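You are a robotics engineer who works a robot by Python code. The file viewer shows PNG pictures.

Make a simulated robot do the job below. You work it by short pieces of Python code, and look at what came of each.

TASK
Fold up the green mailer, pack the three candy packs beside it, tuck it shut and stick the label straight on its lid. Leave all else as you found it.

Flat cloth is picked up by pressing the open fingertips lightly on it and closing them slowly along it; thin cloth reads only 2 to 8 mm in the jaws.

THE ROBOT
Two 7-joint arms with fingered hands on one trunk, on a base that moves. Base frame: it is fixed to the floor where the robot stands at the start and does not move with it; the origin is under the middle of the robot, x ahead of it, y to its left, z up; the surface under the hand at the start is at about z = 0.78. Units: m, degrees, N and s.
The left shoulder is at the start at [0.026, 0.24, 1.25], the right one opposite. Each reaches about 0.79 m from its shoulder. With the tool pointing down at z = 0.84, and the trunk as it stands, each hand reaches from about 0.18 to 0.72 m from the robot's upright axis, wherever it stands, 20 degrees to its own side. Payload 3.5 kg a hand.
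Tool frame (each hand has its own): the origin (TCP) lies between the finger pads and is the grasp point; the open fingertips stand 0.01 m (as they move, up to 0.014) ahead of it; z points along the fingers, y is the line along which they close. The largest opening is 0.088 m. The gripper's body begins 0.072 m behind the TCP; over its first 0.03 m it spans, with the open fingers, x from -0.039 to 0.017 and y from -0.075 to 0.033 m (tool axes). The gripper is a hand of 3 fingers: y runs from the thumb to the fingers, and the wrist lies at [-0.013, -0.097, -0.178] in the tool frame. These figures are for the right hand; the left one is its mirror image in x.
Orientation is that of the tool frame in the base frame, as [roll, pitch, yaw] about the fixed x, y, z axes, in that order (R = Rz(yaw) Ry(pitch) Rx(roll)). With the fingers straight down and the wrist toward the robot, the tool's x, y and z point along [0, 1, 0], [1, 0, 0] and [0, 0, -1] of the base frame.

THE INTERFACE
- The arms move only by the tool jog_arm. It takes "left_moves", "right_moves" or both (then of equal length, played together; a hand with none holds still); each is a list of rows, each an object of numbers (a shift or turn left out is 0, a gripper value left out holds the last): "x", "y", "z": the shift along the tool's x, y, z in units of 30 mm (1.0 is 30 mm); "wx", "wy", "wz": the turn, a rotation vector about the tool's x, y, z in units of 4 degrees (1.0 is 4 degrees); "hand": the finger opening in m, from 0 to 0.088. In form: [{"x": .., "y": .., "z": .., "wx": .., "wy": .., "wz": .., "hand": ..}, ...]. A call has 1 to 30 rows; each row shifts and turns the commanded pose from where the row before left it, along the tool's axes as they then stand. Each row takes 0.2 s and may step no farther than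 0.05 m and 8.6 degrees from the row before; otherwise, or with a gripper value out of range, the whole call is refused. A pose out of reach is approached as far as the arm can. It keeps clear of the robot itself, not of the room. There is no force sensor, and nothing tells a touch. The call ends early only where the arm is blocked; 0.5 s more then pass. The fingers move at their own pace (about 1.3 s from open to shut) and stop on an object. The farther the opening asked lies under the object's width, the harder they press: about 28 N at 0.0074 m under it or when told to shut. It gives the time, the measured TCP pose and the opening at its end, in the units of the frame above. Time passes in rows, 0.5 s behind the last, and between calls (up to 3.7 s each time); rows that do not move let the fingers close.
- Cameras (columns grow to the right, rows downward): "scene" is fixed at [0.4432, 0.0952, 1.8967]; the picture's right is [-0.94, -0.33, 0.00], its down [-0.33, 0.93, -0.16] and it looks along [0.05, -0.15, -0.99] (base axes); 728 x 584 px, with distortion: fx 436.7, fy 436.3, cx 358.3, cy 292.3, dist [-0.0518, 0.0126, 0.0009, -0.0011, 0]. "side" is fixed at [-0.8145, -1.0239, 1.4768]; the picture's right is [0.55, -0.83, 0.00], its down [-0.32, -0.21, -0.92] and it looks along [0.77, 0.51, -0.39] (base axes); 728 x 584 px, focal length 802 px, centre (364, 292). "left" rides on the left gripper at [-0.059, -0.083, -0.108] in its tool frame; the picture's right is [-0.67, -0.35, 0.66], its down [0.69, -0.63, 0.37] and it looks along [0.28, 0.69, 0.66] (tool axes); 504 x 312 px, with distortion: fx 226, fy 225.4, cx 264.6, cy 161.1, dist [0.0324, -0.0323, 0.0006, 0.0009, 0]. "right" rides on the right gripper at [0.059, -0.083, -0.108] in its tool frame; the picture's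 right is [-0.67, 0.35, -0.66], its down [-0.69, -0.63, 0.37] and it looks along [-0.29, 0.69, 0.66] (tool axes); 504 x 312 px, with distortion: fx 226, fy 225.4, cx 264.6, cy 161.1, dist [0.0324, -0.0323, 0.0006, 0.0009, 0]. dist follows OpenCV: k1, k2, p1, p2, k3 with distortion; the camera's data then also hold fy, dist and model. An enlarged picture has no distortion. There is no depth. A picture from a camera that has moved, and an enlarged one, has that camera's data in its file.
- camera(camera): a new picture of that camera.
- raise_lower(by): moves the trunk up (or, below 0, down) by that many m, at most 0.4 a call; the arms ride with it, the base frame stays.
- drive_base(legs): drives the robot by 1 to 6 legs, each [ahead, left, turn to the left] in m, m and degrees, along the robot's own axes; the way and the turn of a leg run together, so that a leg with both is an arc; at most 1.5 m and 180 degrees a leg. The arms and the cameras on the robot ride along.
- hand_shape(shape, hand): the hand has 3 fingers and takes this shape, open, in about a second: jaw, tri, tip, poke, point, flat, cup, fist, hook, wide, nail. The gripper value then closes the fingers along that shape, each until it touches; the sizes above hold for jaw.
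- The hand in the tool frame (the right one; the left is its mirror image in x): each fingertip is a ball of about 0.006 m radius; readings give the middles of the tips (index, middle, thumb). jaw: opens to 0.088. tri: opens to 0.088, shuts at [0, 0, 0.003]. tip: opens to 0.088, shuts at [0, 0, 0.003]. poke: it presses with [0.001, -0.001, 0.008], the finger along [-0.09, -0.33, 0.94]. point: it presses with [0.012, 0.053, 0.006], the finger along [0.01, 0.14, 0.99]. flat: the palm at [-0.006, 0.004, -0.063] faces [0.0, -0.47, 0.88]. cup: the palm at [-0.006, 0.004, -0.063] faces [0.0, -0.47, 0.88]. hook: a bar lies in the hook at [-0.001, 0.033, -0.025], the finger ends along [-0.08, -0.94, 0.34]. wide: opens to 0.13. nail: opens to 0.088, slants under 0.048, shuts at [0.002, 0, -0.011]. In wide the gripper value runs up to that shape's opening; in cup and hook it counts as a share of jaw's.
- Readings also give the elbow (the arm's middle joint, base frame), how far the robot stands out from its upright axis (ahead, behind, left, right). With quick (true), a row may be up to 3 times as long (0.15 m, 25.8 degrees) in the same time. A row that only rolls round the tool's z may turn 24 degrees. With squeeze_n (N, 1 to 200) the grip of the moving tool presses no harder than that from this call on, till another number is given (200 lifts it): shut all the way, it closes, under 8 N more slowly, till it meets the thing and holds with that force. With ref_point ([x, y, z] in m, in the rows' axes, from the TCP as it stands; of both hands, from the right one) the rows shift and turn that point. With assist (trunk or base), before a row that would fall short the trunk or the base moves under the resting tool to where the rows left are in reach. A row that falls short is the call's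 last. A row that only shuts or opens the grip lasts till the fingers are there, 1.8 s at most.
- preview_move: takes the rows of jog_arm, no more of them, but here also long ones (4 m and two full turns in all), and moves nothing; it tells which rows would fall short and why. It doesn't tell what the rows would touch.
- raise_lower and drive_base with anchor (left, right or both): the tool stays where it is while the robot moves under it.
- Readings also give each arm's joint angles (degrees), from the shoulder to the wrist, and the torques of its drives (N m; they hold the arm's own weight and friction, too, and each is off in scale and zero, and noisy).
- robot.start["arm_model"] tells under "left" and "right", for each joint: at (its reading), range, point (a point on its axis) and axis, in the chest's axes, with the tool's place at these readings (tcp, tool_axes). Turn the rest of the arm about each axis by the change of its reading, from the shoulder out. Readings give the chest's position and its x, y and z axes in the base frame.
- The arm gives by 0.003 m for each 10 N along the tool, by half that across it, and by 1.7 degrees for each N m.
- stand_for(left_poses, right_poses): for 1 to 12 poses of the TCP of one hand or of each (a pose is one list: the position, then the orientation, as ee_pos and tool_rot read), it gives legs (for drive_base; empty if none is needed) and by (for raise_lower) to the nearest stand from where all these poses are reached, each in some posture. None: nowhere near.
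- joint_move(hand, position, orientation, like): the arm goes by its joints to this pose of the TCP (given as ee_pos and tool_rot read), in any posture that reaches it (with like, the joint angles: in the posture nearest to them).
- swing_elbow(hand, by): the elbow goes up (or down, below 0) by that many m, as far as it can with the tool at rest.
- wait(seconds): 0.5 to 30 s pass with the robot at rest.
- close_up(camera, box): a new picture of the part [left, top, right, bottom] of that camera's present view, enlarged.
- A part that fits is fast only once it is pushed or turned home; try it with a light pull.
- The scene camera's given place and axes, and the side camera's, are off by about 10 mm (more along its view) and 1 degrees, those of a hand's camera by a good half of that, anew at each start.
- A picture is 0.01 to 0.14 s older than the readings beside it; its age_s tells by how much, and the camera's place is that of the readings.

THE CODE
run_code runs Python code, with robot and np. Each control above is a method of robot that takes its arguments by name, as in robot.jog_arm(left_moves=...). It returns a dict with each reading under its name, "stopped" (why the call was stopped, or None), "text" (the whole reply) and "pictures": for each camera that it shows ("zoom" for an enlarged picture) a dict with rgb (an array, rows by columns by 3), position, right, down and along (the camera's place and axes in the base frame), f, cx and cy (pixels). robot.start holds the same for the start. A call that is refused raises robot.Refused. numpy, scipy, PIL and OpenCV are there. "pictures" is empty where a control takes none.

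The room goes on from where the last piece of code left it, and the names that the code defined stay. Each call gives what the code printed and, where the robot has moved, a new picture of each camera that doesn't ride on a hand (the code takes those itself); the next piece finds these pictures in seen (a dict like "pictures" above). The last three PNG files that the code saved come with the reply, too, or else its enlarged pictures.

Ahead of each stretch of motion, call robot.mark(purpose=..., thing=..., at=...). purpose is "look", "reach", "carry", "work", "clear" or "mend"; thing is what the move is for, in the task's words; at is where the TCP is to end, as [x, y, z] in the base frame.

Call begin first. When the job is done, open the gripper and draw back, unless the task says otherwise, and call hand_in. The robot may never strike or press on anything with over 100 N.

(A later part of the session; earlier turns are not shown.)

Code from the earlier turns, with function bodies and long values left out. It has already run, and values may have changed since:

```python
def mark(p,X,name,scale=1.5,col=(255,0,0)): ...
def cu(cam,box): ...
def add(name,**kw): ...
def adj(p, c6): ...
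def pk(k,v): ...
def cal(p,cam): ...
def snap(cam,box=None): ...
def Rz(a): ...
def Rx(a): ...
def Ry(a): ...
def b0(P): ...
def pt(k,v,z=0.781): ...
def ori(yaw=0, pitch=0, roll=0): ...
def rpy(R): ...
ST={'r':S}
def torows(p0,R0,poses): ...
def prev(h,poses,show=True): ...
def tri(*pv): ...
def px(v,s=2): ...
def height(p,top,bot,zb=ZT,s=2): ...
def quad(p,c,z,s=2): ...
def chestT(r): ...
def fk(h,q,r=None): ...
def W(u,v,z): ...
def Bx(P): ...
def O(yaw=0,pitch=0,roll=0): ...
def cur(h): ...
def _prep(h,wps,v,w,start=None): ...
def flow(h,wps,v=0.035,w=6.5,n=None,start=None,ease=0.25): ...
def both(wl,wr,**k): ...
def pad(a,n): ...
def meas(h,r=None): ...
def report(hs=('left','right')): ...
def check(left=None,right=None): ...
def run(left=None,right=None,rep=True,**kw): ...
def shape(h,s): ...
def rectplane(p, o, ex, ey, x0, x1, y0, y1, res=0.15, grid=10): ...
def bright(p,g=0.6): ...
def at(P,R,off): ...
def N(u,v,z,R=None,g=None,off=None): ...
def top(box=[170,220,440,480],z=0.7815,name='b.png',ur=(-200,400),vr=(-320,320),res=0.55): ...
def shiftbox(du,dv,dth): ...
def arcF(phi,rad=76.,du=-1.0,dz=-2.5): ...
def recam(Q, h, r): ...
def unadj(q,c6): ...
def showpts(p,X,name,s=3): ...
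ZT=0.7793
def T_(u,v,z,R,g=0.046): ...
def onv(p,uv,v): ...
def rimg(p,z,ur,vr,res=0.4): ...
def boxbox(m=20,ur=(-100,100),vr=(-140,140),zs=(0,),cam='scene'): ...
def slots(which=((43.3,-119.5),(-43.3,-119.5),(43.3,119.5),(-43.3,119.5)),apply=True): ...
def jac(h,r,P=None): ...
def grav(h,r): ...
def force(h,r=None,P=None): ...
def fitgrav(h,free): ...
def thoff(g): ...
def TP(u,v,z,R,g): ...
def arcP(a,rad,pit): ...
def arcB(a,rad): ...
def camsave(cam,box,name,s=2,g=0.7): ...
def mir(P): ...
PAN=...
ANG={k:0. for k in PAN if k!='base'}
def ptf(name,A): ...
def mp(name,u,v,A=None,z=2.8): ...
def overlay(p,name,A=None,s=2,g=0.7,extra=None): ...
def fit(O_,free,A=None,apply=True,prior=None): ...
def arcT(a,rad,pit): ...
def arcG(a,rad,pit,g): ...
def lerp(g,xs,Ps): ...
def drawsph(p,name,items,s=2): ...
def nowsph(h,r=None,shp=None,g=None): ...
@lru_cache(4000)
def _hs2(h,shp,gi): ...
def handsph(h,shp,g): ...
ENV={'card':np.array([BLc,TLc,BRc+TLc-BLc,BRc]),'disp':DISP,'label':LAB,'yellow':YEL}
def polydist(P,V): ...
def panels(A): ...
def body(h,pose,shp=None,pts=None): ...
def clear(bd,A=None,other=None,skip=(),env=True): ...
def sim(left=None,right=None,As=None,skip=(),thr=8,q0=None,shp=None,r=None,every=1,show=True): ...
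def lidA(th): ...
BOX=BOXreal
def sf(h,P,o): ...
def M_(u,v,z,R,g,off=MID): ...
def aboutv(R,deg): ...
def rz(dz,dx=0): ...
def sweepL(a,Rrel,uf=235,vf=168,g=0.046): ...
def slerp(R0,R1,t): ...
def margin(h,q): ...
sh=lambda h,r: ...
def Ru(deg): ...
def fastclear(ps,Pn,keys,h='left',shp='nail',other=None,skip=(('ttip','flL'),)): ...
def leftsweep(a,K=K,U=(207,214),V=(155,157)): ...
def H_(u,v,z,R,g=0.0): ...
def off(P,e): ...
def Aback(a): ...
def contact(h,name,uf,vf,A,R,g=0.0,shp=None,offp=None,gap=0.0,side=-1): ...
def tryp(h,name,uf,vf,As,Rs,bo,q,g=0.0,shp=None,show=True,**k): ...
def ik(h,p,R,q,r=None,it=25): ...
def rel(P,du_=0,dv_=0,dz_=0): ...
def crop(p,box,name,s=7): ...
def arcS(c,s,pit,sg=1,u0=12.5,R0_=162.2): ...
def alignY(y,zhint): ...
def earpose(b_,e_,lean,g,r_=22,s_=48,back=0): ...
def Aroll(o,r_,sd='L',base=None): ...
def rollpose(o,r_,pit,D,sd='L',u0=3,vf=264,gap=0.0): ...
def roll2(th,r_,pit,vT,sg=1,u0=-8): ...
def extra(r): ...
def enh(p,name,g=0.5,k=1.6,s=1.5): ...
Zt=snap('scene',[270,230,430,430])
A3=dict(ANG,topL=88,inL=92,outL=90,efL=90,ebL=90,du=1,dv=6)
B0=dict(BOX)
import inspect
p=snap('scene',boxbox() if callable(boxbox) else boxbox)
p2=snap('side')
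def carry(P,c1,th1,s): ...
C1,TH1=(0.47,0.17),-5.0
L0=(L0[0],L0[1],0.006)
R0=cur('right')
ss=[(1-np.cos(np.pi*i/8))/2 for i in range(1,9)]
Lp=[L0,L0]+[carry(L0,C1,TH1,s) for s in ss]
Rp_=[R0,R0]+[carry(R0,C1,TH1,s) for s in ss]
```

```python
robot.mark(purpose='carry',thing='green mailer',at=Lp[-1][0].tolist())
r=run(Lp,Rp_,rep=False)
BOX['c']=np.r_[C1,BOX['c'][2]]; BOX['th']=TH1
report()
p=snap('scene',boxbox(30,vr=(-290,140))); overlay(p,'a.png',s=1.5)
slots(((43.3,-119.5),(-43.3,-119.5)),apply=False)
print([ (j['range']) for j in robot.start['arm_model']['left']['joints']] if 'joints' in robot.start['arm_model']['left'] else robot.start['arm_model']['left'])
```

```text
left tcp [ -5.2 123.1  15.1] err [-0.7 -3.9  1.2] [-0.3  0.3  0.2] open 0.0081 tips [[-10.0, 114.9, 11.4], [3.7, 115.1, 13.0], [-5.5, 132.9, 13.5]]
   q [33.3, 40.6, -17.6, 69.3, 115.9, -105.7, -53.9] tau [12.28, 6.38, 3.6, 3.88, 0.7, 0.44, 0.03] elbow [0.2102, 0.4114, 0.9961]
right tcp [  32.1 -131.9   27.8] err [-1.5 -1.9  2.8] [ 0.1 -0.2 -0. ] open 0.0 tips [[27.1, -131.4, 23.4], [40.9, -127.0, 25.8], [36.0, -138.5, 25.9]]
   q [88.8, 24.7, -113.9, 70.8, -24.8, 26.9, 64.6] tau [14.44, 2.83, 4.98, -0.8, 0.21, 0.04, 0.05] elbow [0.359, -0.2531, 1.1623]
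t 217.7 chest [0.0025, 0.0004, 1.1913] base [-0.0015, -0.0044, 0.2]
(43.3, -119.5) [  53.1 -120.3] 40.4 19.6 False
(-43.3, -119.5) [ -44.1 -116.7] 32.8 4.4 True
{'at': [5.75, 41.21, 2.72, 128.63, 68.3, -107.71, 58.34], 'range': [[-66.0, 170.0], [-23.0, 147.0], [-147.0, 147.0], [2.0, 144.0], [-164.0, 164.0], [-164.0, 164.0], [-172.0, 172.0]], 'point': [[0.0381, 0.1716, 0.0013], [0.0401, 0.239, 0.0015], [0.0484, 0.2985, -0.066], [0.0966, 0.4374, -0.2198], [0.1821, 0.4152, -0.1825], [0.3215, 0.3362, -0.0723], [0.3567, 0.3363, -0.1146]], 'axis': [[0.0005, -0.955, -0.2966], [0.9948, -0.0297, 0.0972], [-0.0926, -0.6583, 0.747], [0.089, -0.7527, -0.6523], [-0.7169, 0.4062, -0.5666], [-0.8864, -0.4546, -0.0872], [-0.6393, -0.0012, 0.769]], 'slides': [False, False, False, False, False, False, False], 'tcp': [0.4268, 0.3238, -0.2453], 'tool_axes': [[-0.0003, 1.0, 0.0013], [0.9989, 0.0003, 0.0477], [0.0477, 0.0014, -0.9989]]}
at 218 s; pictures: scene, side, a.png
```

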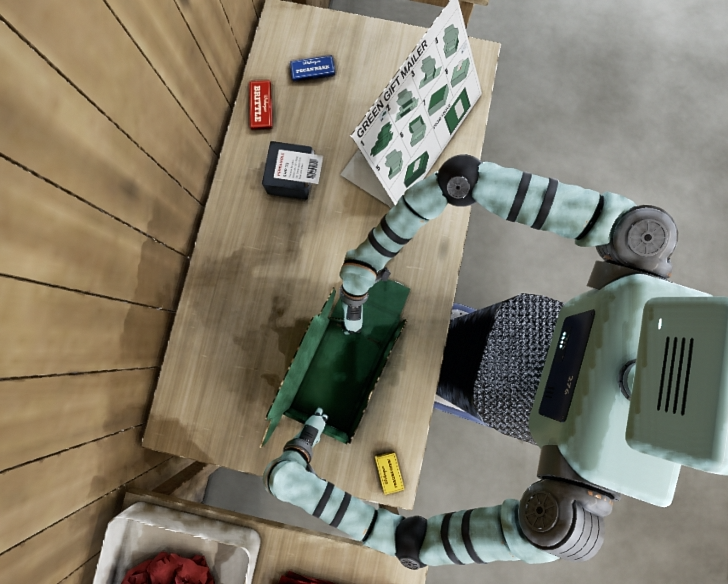

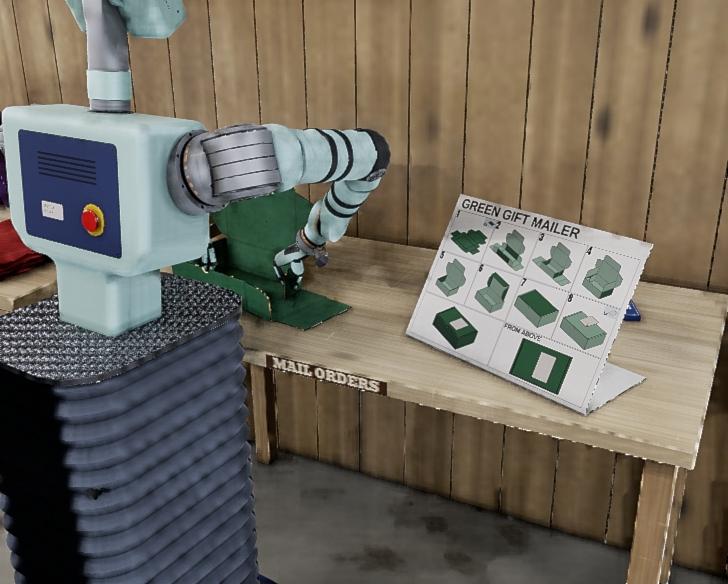

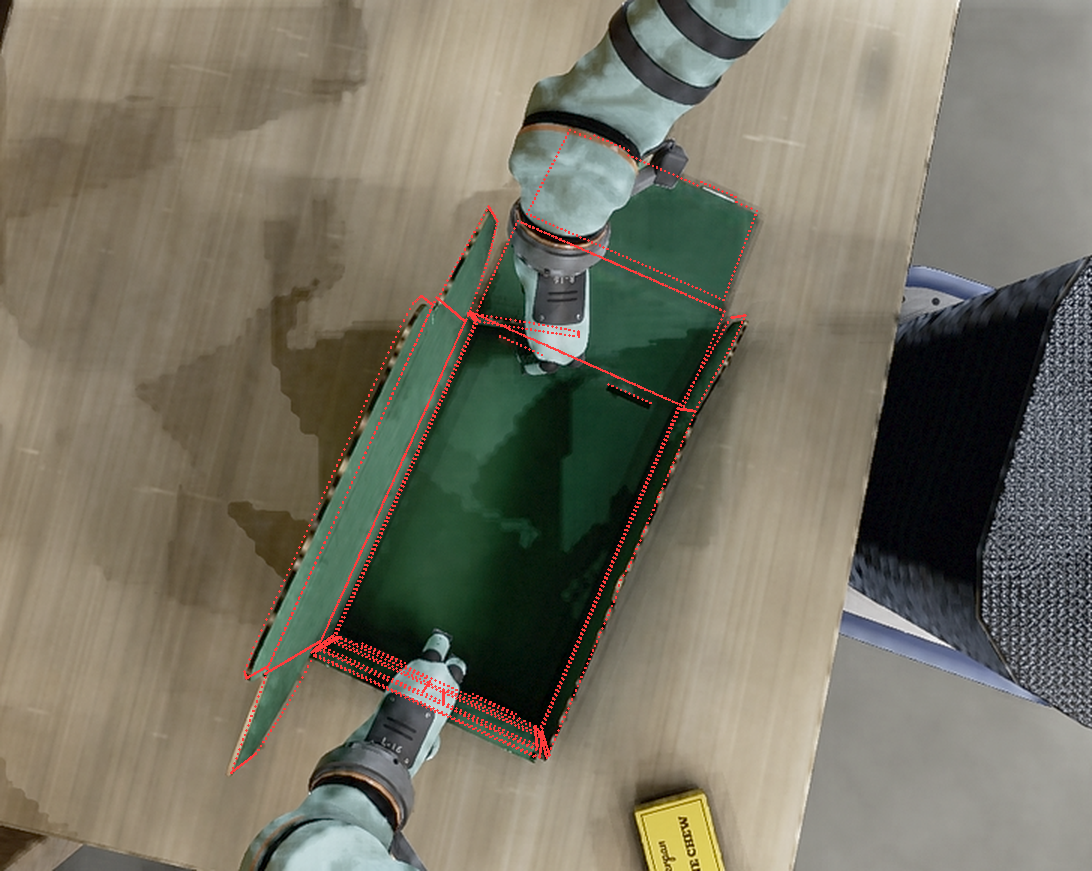

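```python
shiftbox(-0.5,2,0)
def thp(name,e,R,g=0.03,r_=55,hz=48,A=None,gap=0):
    A=dict(A or ANG,**{name:e}); uf=(81+hz) if name[1]=='b' else -(81+hz); sg=1 if name[2]=='L' else -1
    P=mp(name,uf,sg*(123.7+r_),A,z=-6.2-gap)
    return (at(W(*P),R,np.array([0,-(g/2+0.0065),0.002])),R,g),A
Rr=cur('right')[1]; print(np.round(Rz(-BOX['th'])@Rr,2))
for v in (35,45,55):
  for g in (0.07,0.06):
    Lh=(W(5,v,3.5),O(-88,0),g)
    q,e,pts=ik('left',Lh[0],Lh[1],ST['r']['left_joint angles'],it=60); bl=body('left',Lh,None,pts)
    print(v,g,np.round(q),clear(bl,ANG,None,[('*','base'),('*','table')])[:3])
Lh=(W(5,42,3.5),O(-88,0),0.065)
q,e,pts=ik('left',Lh[0],Lh[1],ST['r']['left_joint angles'],it=60); bl=body('left',Lh,None,pts)
q=np.array(ST['r']['right_joint angles'])
print('back')
for e,yaw,pit,ln in [(75,105,8,18),(95,98,8,18),(120,92,10,18),(140,88,10,20),(155,85,10,22),(163,85,10,22)]:
    P,A=thp('ebR',e,aboutv(O(yaw,pit),ln)); q,er,pts=ik('right',P[0],P[1],q,it=60)
    print(e,np.round(Bx(P[0])),round(er*1000),np.round(q),clear(body('right',P,None,pts),A,bl)[:4])
print('front')
for e,yaw,pit,ln in [(-6,50,10,20),(20,55,10,14),(50,65,10,8),(90,80,10,0),(120,88,10,-8),(145,92,10,-14),(163,95,10,-16)]:
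    P,A=thp('efR',e,aboutv(O(yaw,pit),ln),A=dict(ANG,ebR=80)); q,er,pts=ik('right',P[0],P[1],q,it=60)
    print(e,np.round(Bx(P[0])),round(er*1000),np.round(q),clear(body('right',P,None,pts),A,bl)[:4])
```

```text
[[-0.86 -0.46  0.24]
 [-0.43  0.89  0.15]
 [-0.28  0.03 -0.96]]
35 0.07 [ 34.  33. -22.  74. 106. -98. -47.] [(19.1, 'ring', 'inL'), (19.1, 'ring', 'topL'), (22.9, 'wrist', 'flL')]
35 0.06 [ 34.  33. -22.  74. 106. -98. -47.] [(19.1, 'ring', 'inL'), (19.1, 'ring', 'topL'), (22.9, 'wrist', 'flL')]
45 0.07 [ 34.  34. -21.  73. 107. -99. -48.] [(15.7, 'ring', 'inL'), (15.7, 'ring', 'topL'), (18.3, 'ring', 'outL')]
45 0.06 [ 34.  34. -21.  73. 107. -99. -48.] [(15.7, 'ring', 'inL'), (15.7, 'ring', 'topL'), (18.3, 'ring', 'outL')]
55 0.07 [ 34.  35. -21.  72. 108. -99. -49.] [(15.2, 'ring', 'topL'), (15.4, 'ring', 'inL'), (15.6, 'ring', 'outL')]
55 0.06 [ 34.  35. -21.  72. 108. -99. -49.] [(15.2, 'ring', 'topL'), (15.4, 'ring', 'inL'), (15.6, 'ring', 'outL')]
back
75 [  24. -125.   53.] 0 [  94.   26. -117.   82.  -19.   10.   79.] [(-0.5, 'ttip', 'ebR'), (29.1, 'ring', 'flR'), (40.0, 'ttip', 'outR'), (40.6, 'itip', 'base')]
95 [  22. -106.   54.] 0 [  95.   24. -118.   83.  -14.    1.   86.] [(-0.6, 'ttip', 'ebR'), (37.9, 'ring', 'flR'), (40.0, 'ttip', 'base'), (40.0, 'ttip', 'outR')]
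120 [ 28. -82.  55.] 0 [  93.   22. -115.   81.  -11.   -4.   89.] [(-0.6, 'ttip', 'ebR'), (38.3, 'ring', 'flR'), (38.4, 'mtip', 'back'), (40.0, 'ttip', 'base')]
140 [ 39. -66.  55.] 0 [  93.   19. -115.   78.   -9.   -9.   91.] [(-0.7, 'ttip', 'ebR'), (25.6, 'mtip', 'back'), (30.1, 'middle', 'lid'), (35.7, 'ring', 'flR')]
155 [ 51. -56.  56.] 0 [  92.   17. -115.   76.   -7.  -12.   92.] [(-0.7, 'ttip', 'ebR'), (12.9, 'mtip', 'back'), (17.7, 'middle', 'lid'), (31.4, 'ring', 'flR')]
163 [ 58. -53.  56.] 0 [  92.   16. -115.   73.   -8.  -11.   92.] [(-0.6, 'ttip', 'ebR'), (6.1, 'mtip', 'back'), (11.1, 'middle', 'lid'), (24.7, 'ring', 'flR')]
front
-6 [ -89. -162.   58.] 0 [  71.   32. -108.  121.    9.  -86.  114.] [(-1.8, 'index', 'efR'), (9.0, 'index', 'front'), (40.6, 'ttip', 'outR'), (40.7, 'ttip', 'table')]
20 [ -64. -161.   59.] 0 [  80.   35. -111.  118.   10.  -68.  112.] [(-0.6, 'ttip', 'efR'), (23.5, 'index', 'front'), (40.5, 'ttip', 'outR'), (43.3, 'ttip', 'table')]
50 [ -41. -146.   60.] 0 [  88.   34. -114.  110.    8.  -42.  106.] [(-0.6, 'ttip', 'efR'), (23.3, 'mtip', 'ebR'), (41.1, 'index', 'front'), (43.1, 'ttip', 'outR')]
90 [ -28. -111.   61.] 0 [  94.   28. -116.   94.    1.   -8.   98.] [(-0.6, 'ttip', 'efR'), (30.2, 'ttip', 'ebR'), (45.0, 'ttip', 'outR'), (45.1, 'ttip', 'base')]
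120 [-33. -82.  60.] 0 [  94.   22. -116.   81.   -3.   13.   94.] [(-0.6, 'ttip', 'efR'), (40.3, 'thumb', 'ebR'), (41.7, 'itip', 'front'), (44.6, 'ttip', 'base')]
145 [-48. -62.  59.] 0 [  93.   18. -115.   74.   -4.   25.   92.] [(-0.6, 'ttip', 'efR'), (26.0, 'itip', 'front'), (30.4, 'wrist', 'flR'), (43.2, 'ttip', 'base')]
163 [-63. -53.  58.] 0 [  92.   16. -115.   72.   -5.   29.   91.] [(-0.6, 'ttip', 'efR'), (9.9, 'itip', 'front'), (33.6, 'wrist', 'flR'), (41.7, 'ttip', 'base')]
at 218 s; pictures: none, as the robot has not moved
```

```python
eL=(-1,-3.5,1.2); eR=(-1.5,-1.5,2.4)
L0=cur('left')
La=[(L0[0],L0[1],0.03)]+flow('left',[(W(-4,125,60),None,0.03),(W(-2,116,97),None,0.04),(W(2,85,100),O(-89,0),0.06),(W(5,56,70),O(-88,0),0.07),(W(5,53,25),O(-88,0),0.07),(W(5,53,9),O(-88,0),0.07)],v=0.03,start=(L0[0],L0[1],0.03))
La+= [(W(5,53,4),O(-88,0),0.07),(W(5,53,1.8),O(-88,0),0.07)]
print(len(La)); sim(off(La,[-x for x in eL]),None,skip=[('l','*','base'),('l','*','table'),('r','*','ebR')],thr=8)
print(check(La))
```

```text
12
0  L palm/inL:-0 palm/topL:-0 palm/outL:4
1  L ttip/outL:8
2  L ttip/outL:8
{'left': [34.0, 34.0, -21.0, 73.0, 107.0, -99.0, -49.0], 'right': [88.0, 23.0, -114.0, 69.0, -25.0, 28.0, 64.0]}
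True
at 218 s; pictures: scene, side
```

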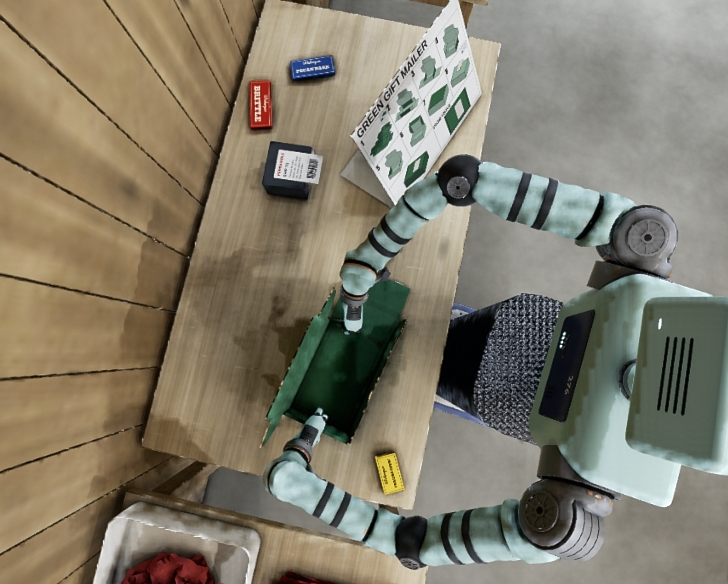

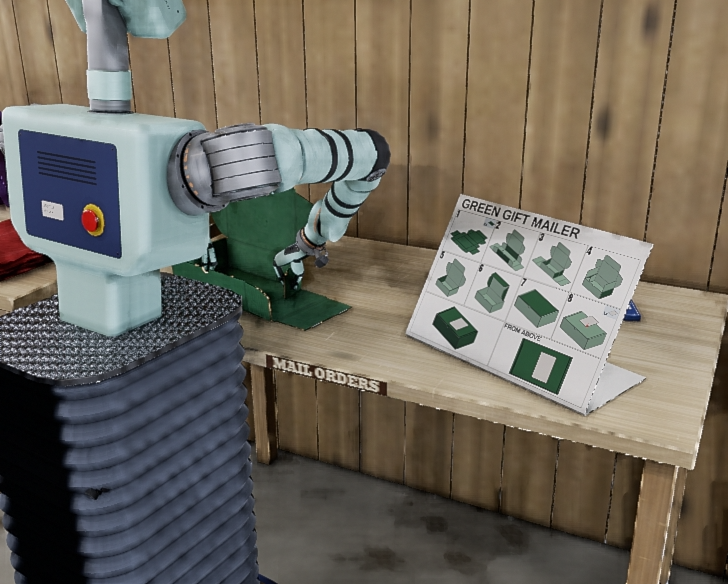

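```python
robot.mark(purpose='reach',thing='green mailer base (hold it down)',at=La[-1][0].tolist())
r=run(La); print(force('left'))
print(slots(((43.3,-119.5),(-43.3,-119.5)),apply=False))
Bk=[(75,105,8,18),(88,100,8,18),(101,97,9,18),(114,94,10,18),(127,91,10,19),(139,88,10,20),(149,86,10,21),(157,85,10,22),(163,85,10,22)]
def mk(name,K,A=None,hz=40):
    o=[thp(name,e,aboutv(O(y,p),l),hz=hz,A=A) for e,y,p,l in K]; return [a for a,b in o],[b for a,b in o]
Pb,Ab=mk('ebR',Bk)
sim(None,Pb,Ab,skip=[('l','*','base'),('l','*','table'),('r','ttip','ebR')],thr=10)
print(np.round(Bx(cur('right')[0])),np.round(Bx(Pb[0][0])))
```

```text
left tcp [ 4.5 46.4 11.7] err [-0.5 -6.6  9.9] [-0.5 -0.4 -0.4] open 0.0696 tips [[-0.2, 5.7, 9.2], [14.9, 5.5, 10.4], [3.9, 88.4, 8.7]]
   q [34.0, 34.8, -21.0, 74.5, 108.4, -99.4, -47.4] tau [3.44, 4.57, -1.26, -1.67, -1.89, -1.0, -0.18] elbow [0.214, 0.3839, 0.9845]
t 221.3 chest [0.0004, -0.0006, 1.19] base [-0.0015, -0.0044, 0.2]
[  1.3   0.8 -21.8]
(43.3, -119.5) [  60.3 -121.6] 26.0 15.2 False
(-43.3, -119.5) [ -43.9 -118.1] 33.2 4.8 True
None
0  R thumb/ebR:1
1  R thumb/ebR:1
2  R thumb/ebR:2
3  R thumb/ebR:2
4  R thumb/ebR:3
5  R thumb/ebR:3
6  R thumb/ebR:3
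7  R thumb/ebR:3
8  R thumb/ebR:3 mtip/back:6
{'left': [34.0, 34.0, -21.0, 72.0, 108.0, -99.0, -50.0], 'right': [91.0, 16.0, -114.0, 71.0, -8.0, -10.0, 91.0]}
[  34. -132.   25.] [  24. -125.   45.]
at 221 s; pictures: scene, side, 417_zoom.png
```

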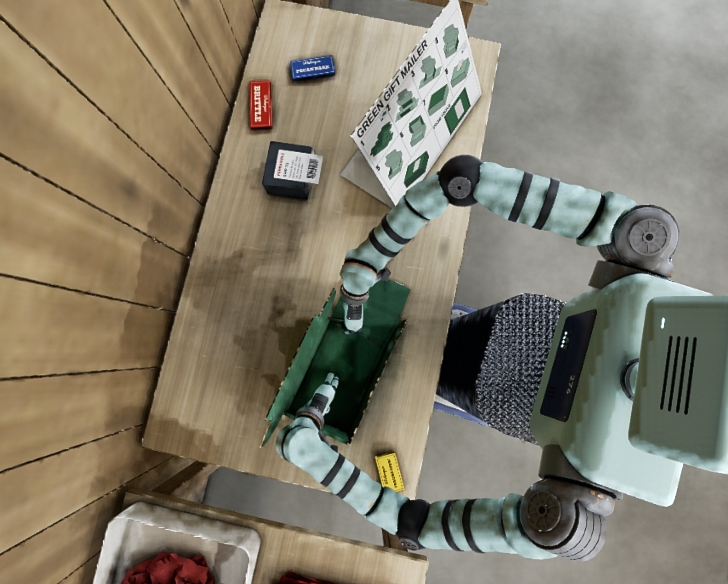

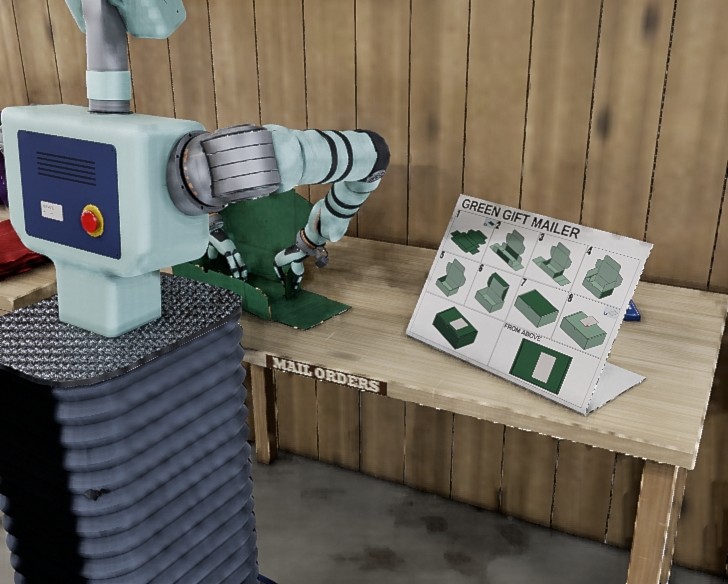

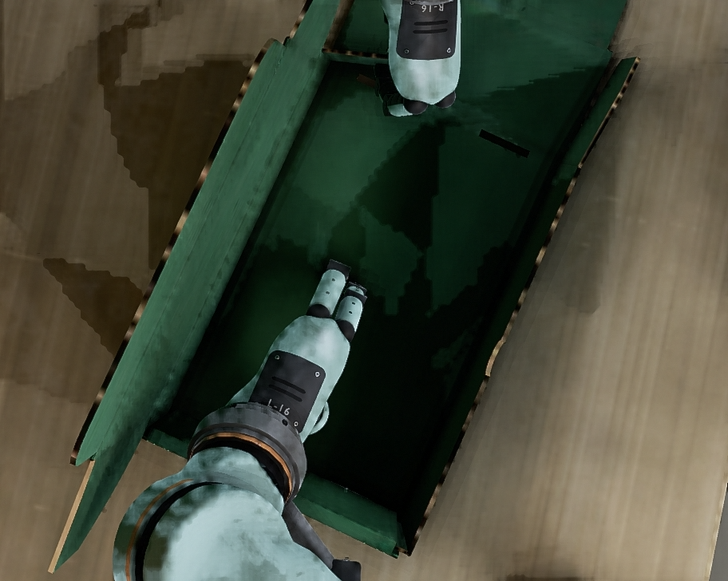

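```python
R0=cur('right')
Ra=[(R0[0],R0[1],0.03)]+flow('right',[off([Pb[0]],eR)[0]],v=0.015,start=(R0[0],R0[1],0.03))+off(Pb[1:],eR)
robot.mark(purpose='work',thing='right back ear of the mailer',at=Ra[-1][0].tolist())
r=run(None,Ra); print(force('right'),force('left'))
ANG['ebR']=163
p=snap('scene',boxbox(30,vr=(-210,140))); overlay(p,'a.png',s=1.5)
camsave('right',None,'b.png')
```

```text
right tcp [ 58.  -52.2  47.9] err [-1.1 -1.1  2.7] [ 0.  -0.2  0.2] open 0.0287 tips [[54.6, -30.6, 47.5], [66.8, -32.9, 53.3], [58.7, -71.3, 41.4]]
   q [89.9, 16.5, -113.3, 72.0, -6.6, -9.8, 87.5] tau [14.94, 2.96, 5.07, -1.66, -0.08, -0.33, 0.08] elbow [0.3598, -0.21, 1.1543]
t 225.7 chest [-0.0015, 0.0003, 1.1895] base [-0.0015, -0.0044, 0.2]
[0.  0.2 1.4] [  1.8  -1.  -22.8]
at 226 s; pictures: scene, side, a.png, b.png
```

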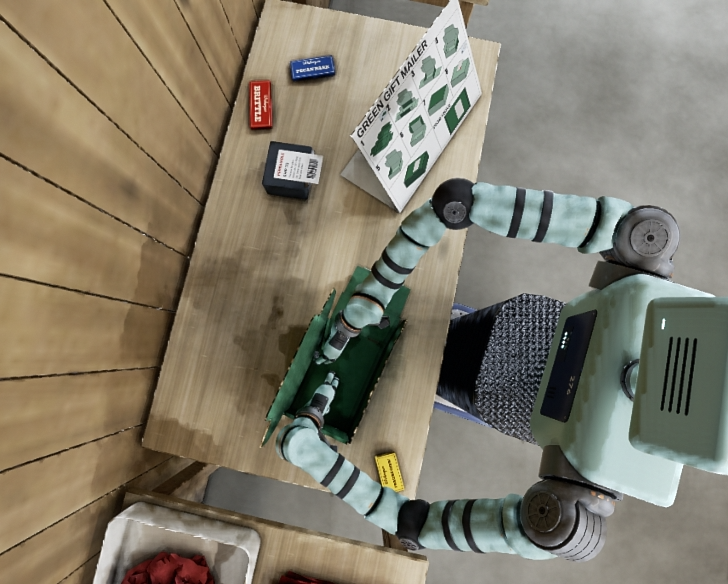

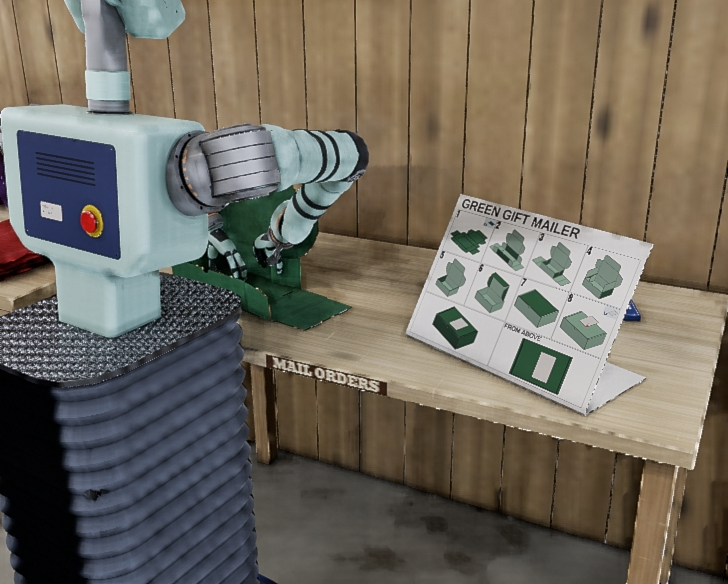

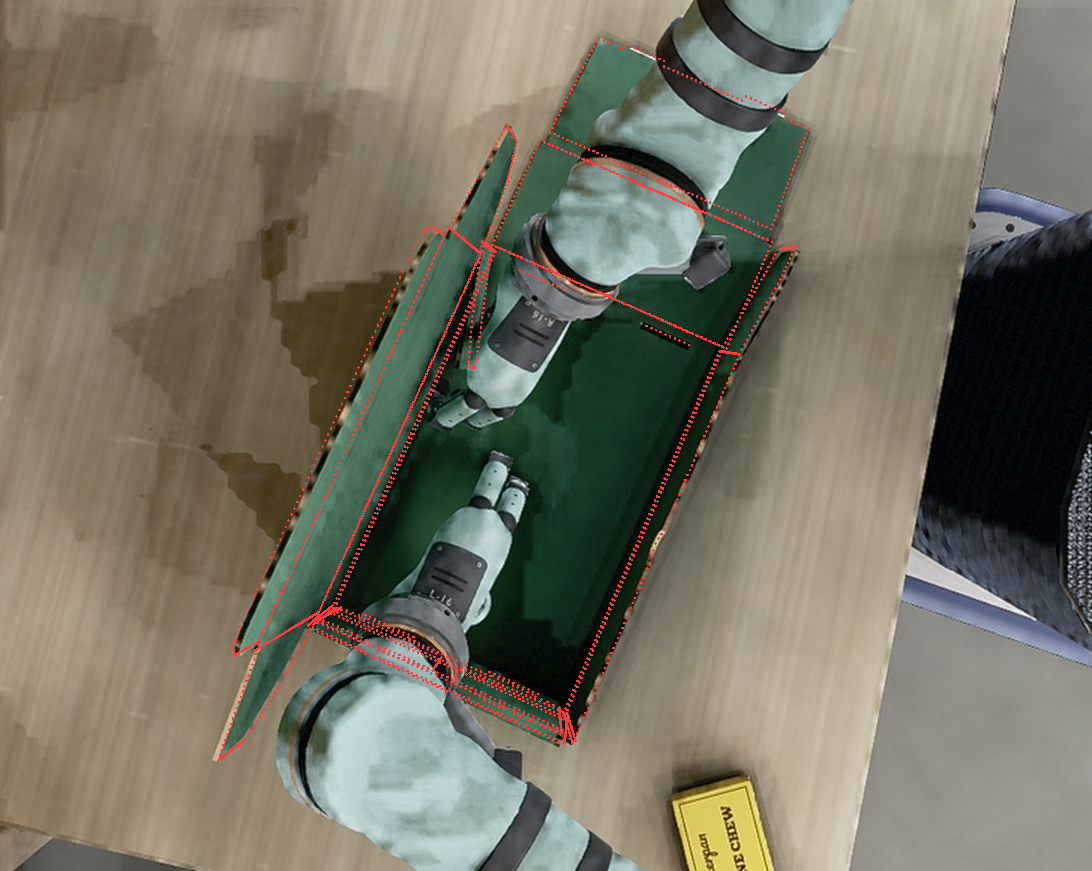

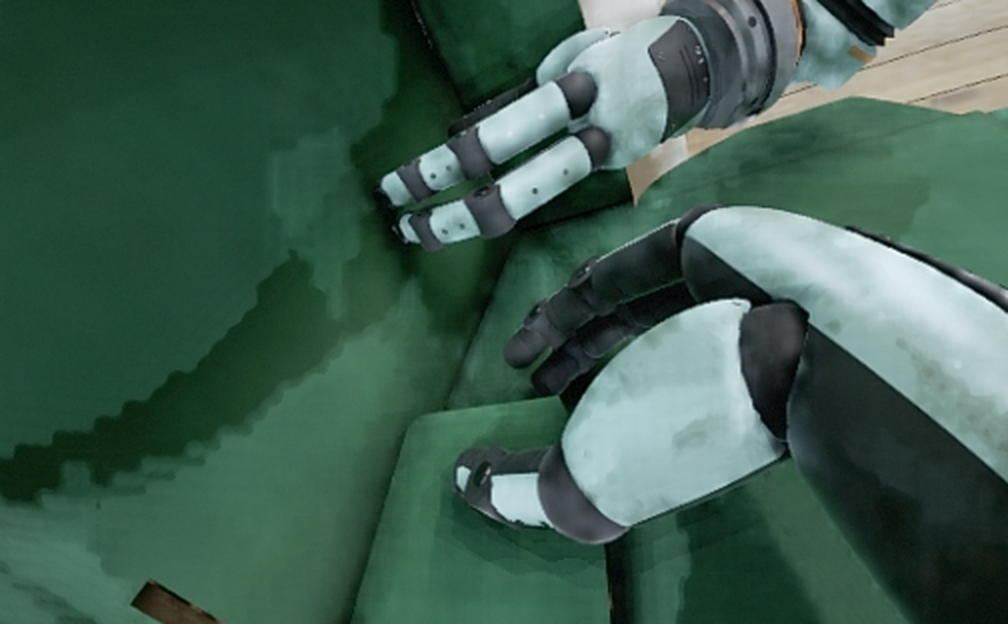

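```python
A0=dict(ANG,ebR=82,front=86)
ret,Ar=mk('ebR',[Bk[i] for i in (6,4,3,2,1)]+[(78,100,8,18)])
Fk=[(-8,35,10,18),(4,40,10,16),(16,46,10,14),(29,53,10,12),(42,60,10,9),(56,67,10,6),(70,73,10,3),(85,79,10,0),(100,84,10,-3),(115,87,10,-7),(129,90,10,-10),(141,92,10,-13),(151,94,10,-15),(159,93,10,-16),(165,92,10,-17)]
Pf,Af=mk('efR',Fk,A=A0)
Ps=rel([Pf[0]],-7,-1,0)[0]
tr=flow('right',[(W(-12,-128,70),aboutv(O(85,10),18),0.03),(W(-55,-158,97),aboutv(O(55,10),18),0.036),(rel([Ps],-3,0,42)[0][0],Ps[1],0.036),(Ps[0],Ps[1],0.03)],start=ret[-1],v=0.03)
Rall=ret+tr+Pf; Aall=[dict(a,ebR=max(a['ebR'],82)) for a in Ar]+[A0]*len(tr)+Af
print(len(Rall))
sim(None,Rall,Aall,skip=[('l','*','base'),('l','*','table'),('r','ttip','ebR'),('r','ttip','efR'),('r','thumb','ebR')],thr=8)
Rall=off(Rall,eR); print(check(None,Rall))
```

```text
35
18  R itip/efR:4
19  R index/efR:-1
20  R thumb/efR:3
21  R thumb/efR:3
22  R thumb/efR:3
23  R thumb/efR:2
24  R thumb/efR:2
25  R thumb/efR:2
26  R thumb/efR:2
27  R thumb/efR:2
28  R thumb/efR:2
29  R thumb/efR:2
30  R thumb/efR:2
31  R thumb/efR:3
32  R thumb/efR:3
33  R thumb/efR:3
34  R thumb/efR:3
{'left': [35.0, 34.0, -21.0, 71.0, 108.0, -99.0, -50.0], 'right': [90.0, 15.0, -114.0, 70.0, -7.0, 28.0, 95.0]}
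True
at 226 s; pictures: scene, side
```

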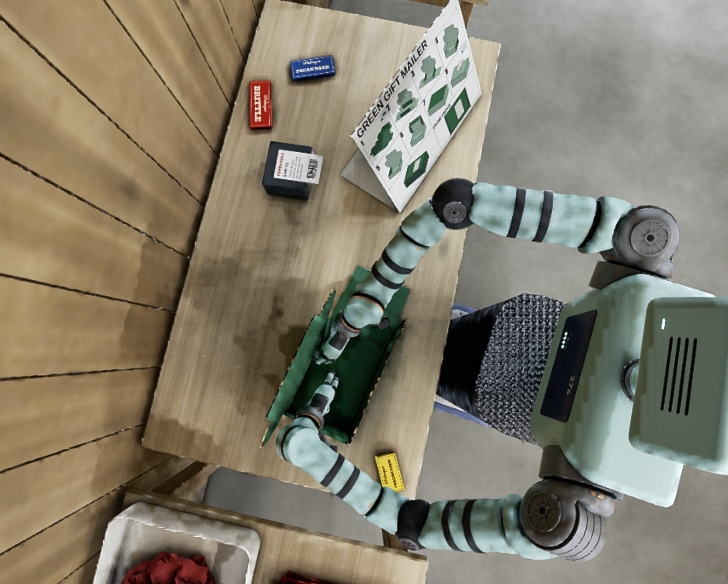

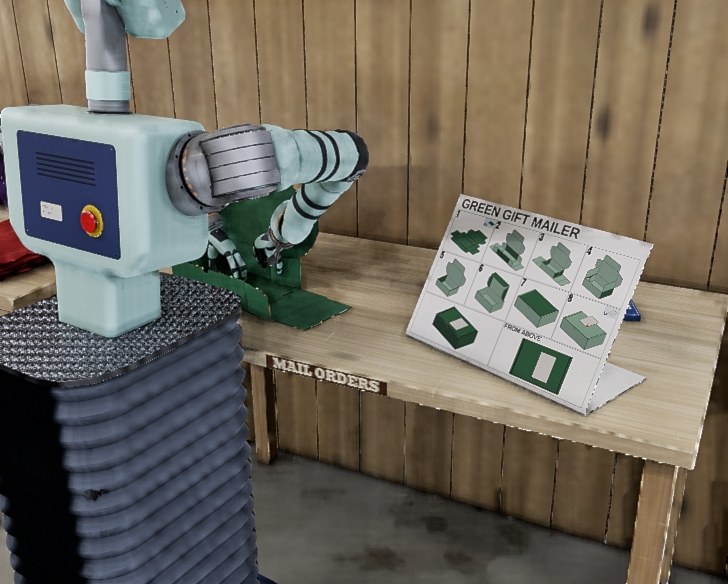

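```python
Fk=[(-8,32,10,6),(4,38,10,6),(16,45,10,6),(29,52,10,6),(42,59,10,5),(56,66,10,4),(70,73,10,2),(85,79,10,0),(100,84,10,-3),(115,87,10,-7),(129,90,10,-10),(141,92,10,-13),(151,93,10,-15),(159,92,10,-16),(166,90,10,-17)]
Pf,Af=mk('efR',Fk,A=A0)
Ps=rel([Pf[0]],-6,-1,0)[0]
tr=flow('right',[(W(-12,-128,70),aboutv(O(85,10),16),0.03),(W(-52,-158,98),aboutv(O(55,10),10),0.033),(rel([Ps],0,0,44)[0][0],Ps[1],0.033),(Ps[0],Ps[1],0.03)],start=ret[-1],v=0.03)
Rall=ret+tr; Aall=[dict(a,ebR=max(a['ebR'],82)) for a in Ar]+[A0]*len(tr)
sim(None,Rall+Pf,Aall+Af,skip=[('l','*','base'),('l','*','table'),('r','ttip','ebR'),('r','thumb','ebR'),('r','thumb','efR')],thr=8)
robot.mark(purpose='reach',thing='right front ear of the mailer',at=Rall[-1][0].tolist())
r=run(None,off(Rall,eR)); ANG.update(ebR=82)
p=snap('scene',boxbox(30,vr=(-210,140))); overlay(p,'a.png',s=1.5)
pr=snap('right'); overlay(pr,'b.png')
```

```text
18  R ttip/efR:5
19  R index/efR:6
20  R ttip/efR:-0
21  R ttip/efR:-1
22  R ttip/efR:-1
23  R ttip/efR:-1
24  R ttip/efR:-1
25  R ttip/efR:-1
26  R ttip/efR:-1
27  R ttip/efR:-1
28  R ttip/efR:-1
29  R ttip/efR:-1
30  R ttip/efR:-1
31  R ttip/efR:-1
32  R ttip/efR:-1
33  R ttip/efR:-1
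34  R ttip/efR:-1
{'left': [35.0, 34.0, -21.0, 71.0, 108.0, -99.0, -50.0], 'right': [91.0, 16.0, -114.0, 72.0, -7.0, 25.0, 97.0]}
right tcp [ -87.4 -167.3   47.8] err [-1.  -1.7  2.4] [-0.  -0.2 -0. ] open 0.0299 tips [[-72.3, -151.7, 50.4], [-64.5, -163.8, 51.2], [-105.0, -178.6, 38.9]]
   q [72.0, 29.9, -104.6, 120.0, 27.2, -93.3, 130.3] tau [11.24, 2.0, 5.06, 2.18, -0.37, -0.36, 0.11] elbow [0.3323, -0.3038, 1.0896]
t 230.2 chest [-0.0017, -0.0, 1.1896] base [-0.0015, -0.0044, 0.2]
at 230 s; pictures: scene, side, a.png, b.png
```

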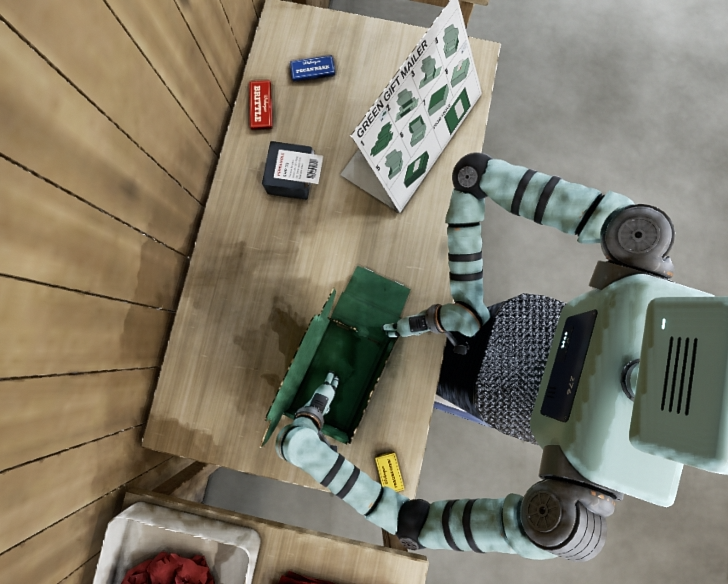

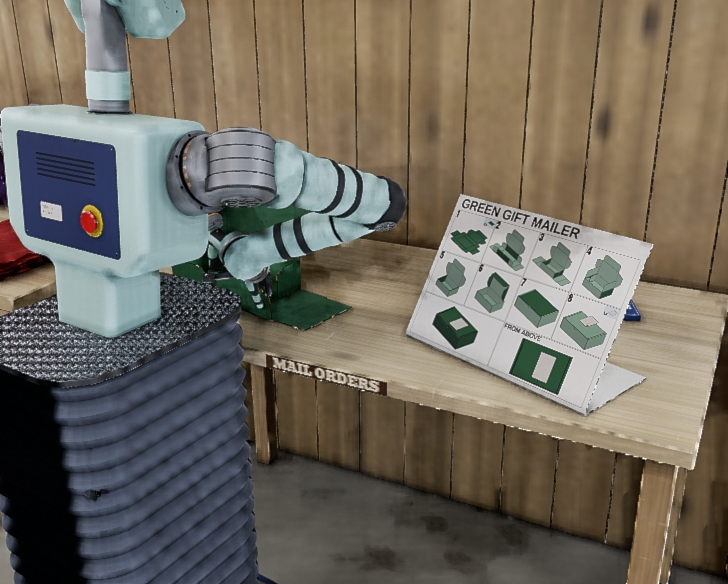

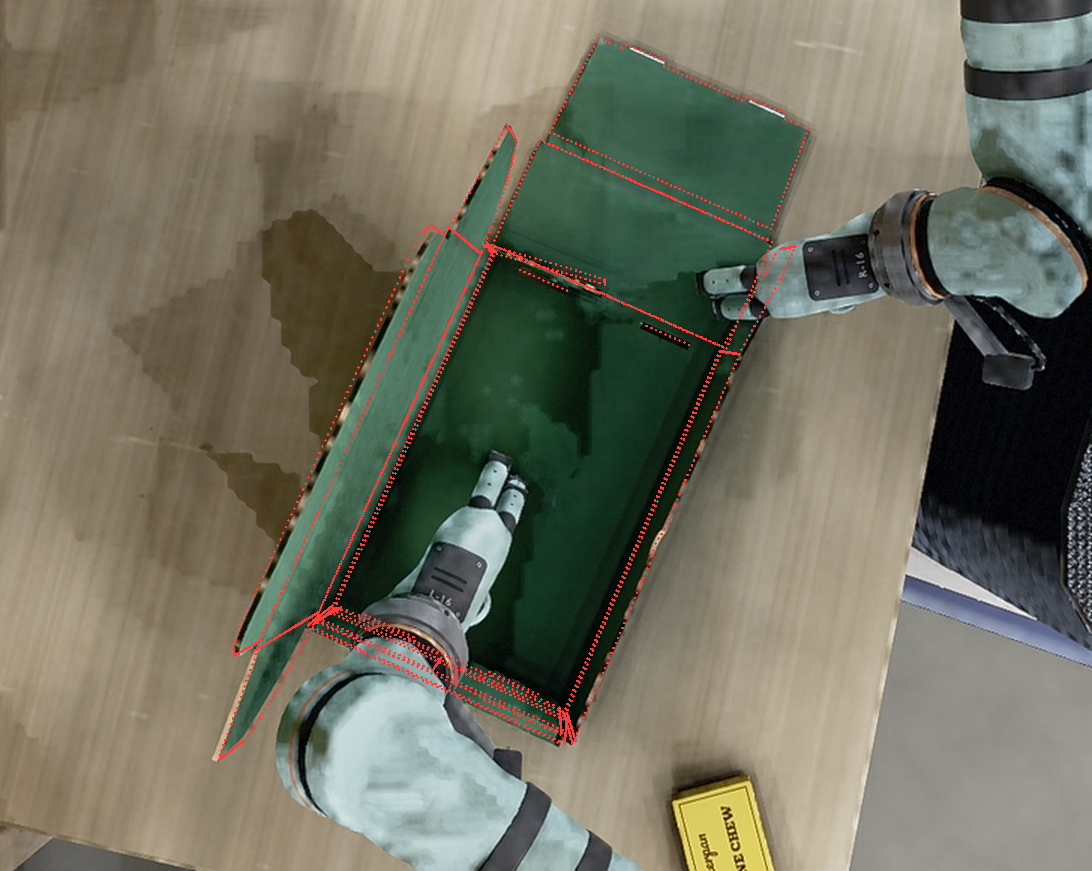

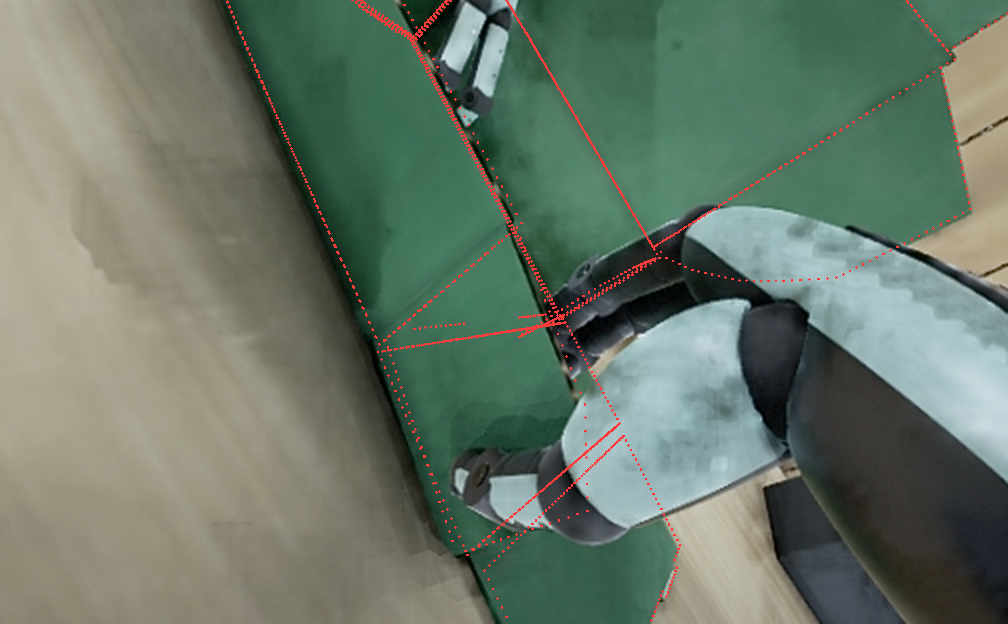

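```python
ANG.update(ebR=87)
robot.mark(purpose='work',thing='right front ear of the mailer',at=Pf[-1][0].tolist())
r=run(None,off(Pf,eR)); print(force('right'),force('left'))
ANG['efR']=166
p=snap('scene',boxbox(30,vr=(-210,140))); overlay(p,'a.png',s=1.5)
pr=snap('right'); overlay(pr,'b.png')
```

```text
right tcp [-61.6 -52.4  47.2] err [-1.6 -2.6  1.4] [ 0.3 -0.1  0. ] open 0.0303 tips [[-66.3, -31.2, 49.7], [-52.5, -30.9, 45.4], [-63.7, -72.9, 41.3]]
   q [90.2, 16.3, -113.6, 72.7, -7.7, 24.0, 97.7] tau [14.27, 2.54, 5.15, -0.8, 0.26, 0.06, 0.11] elbow [0.3567, -0.2092, 1.1564]
t 233.6 chest [-0.0012, 0.0003, 1.1898] base [-0.0015, -0.0044, 0.2]
[-0.2  0.1  0.6] [  1.1  -0.4 -22.8]
at 234 s; pictures: scene, side, a.png, b.png
```

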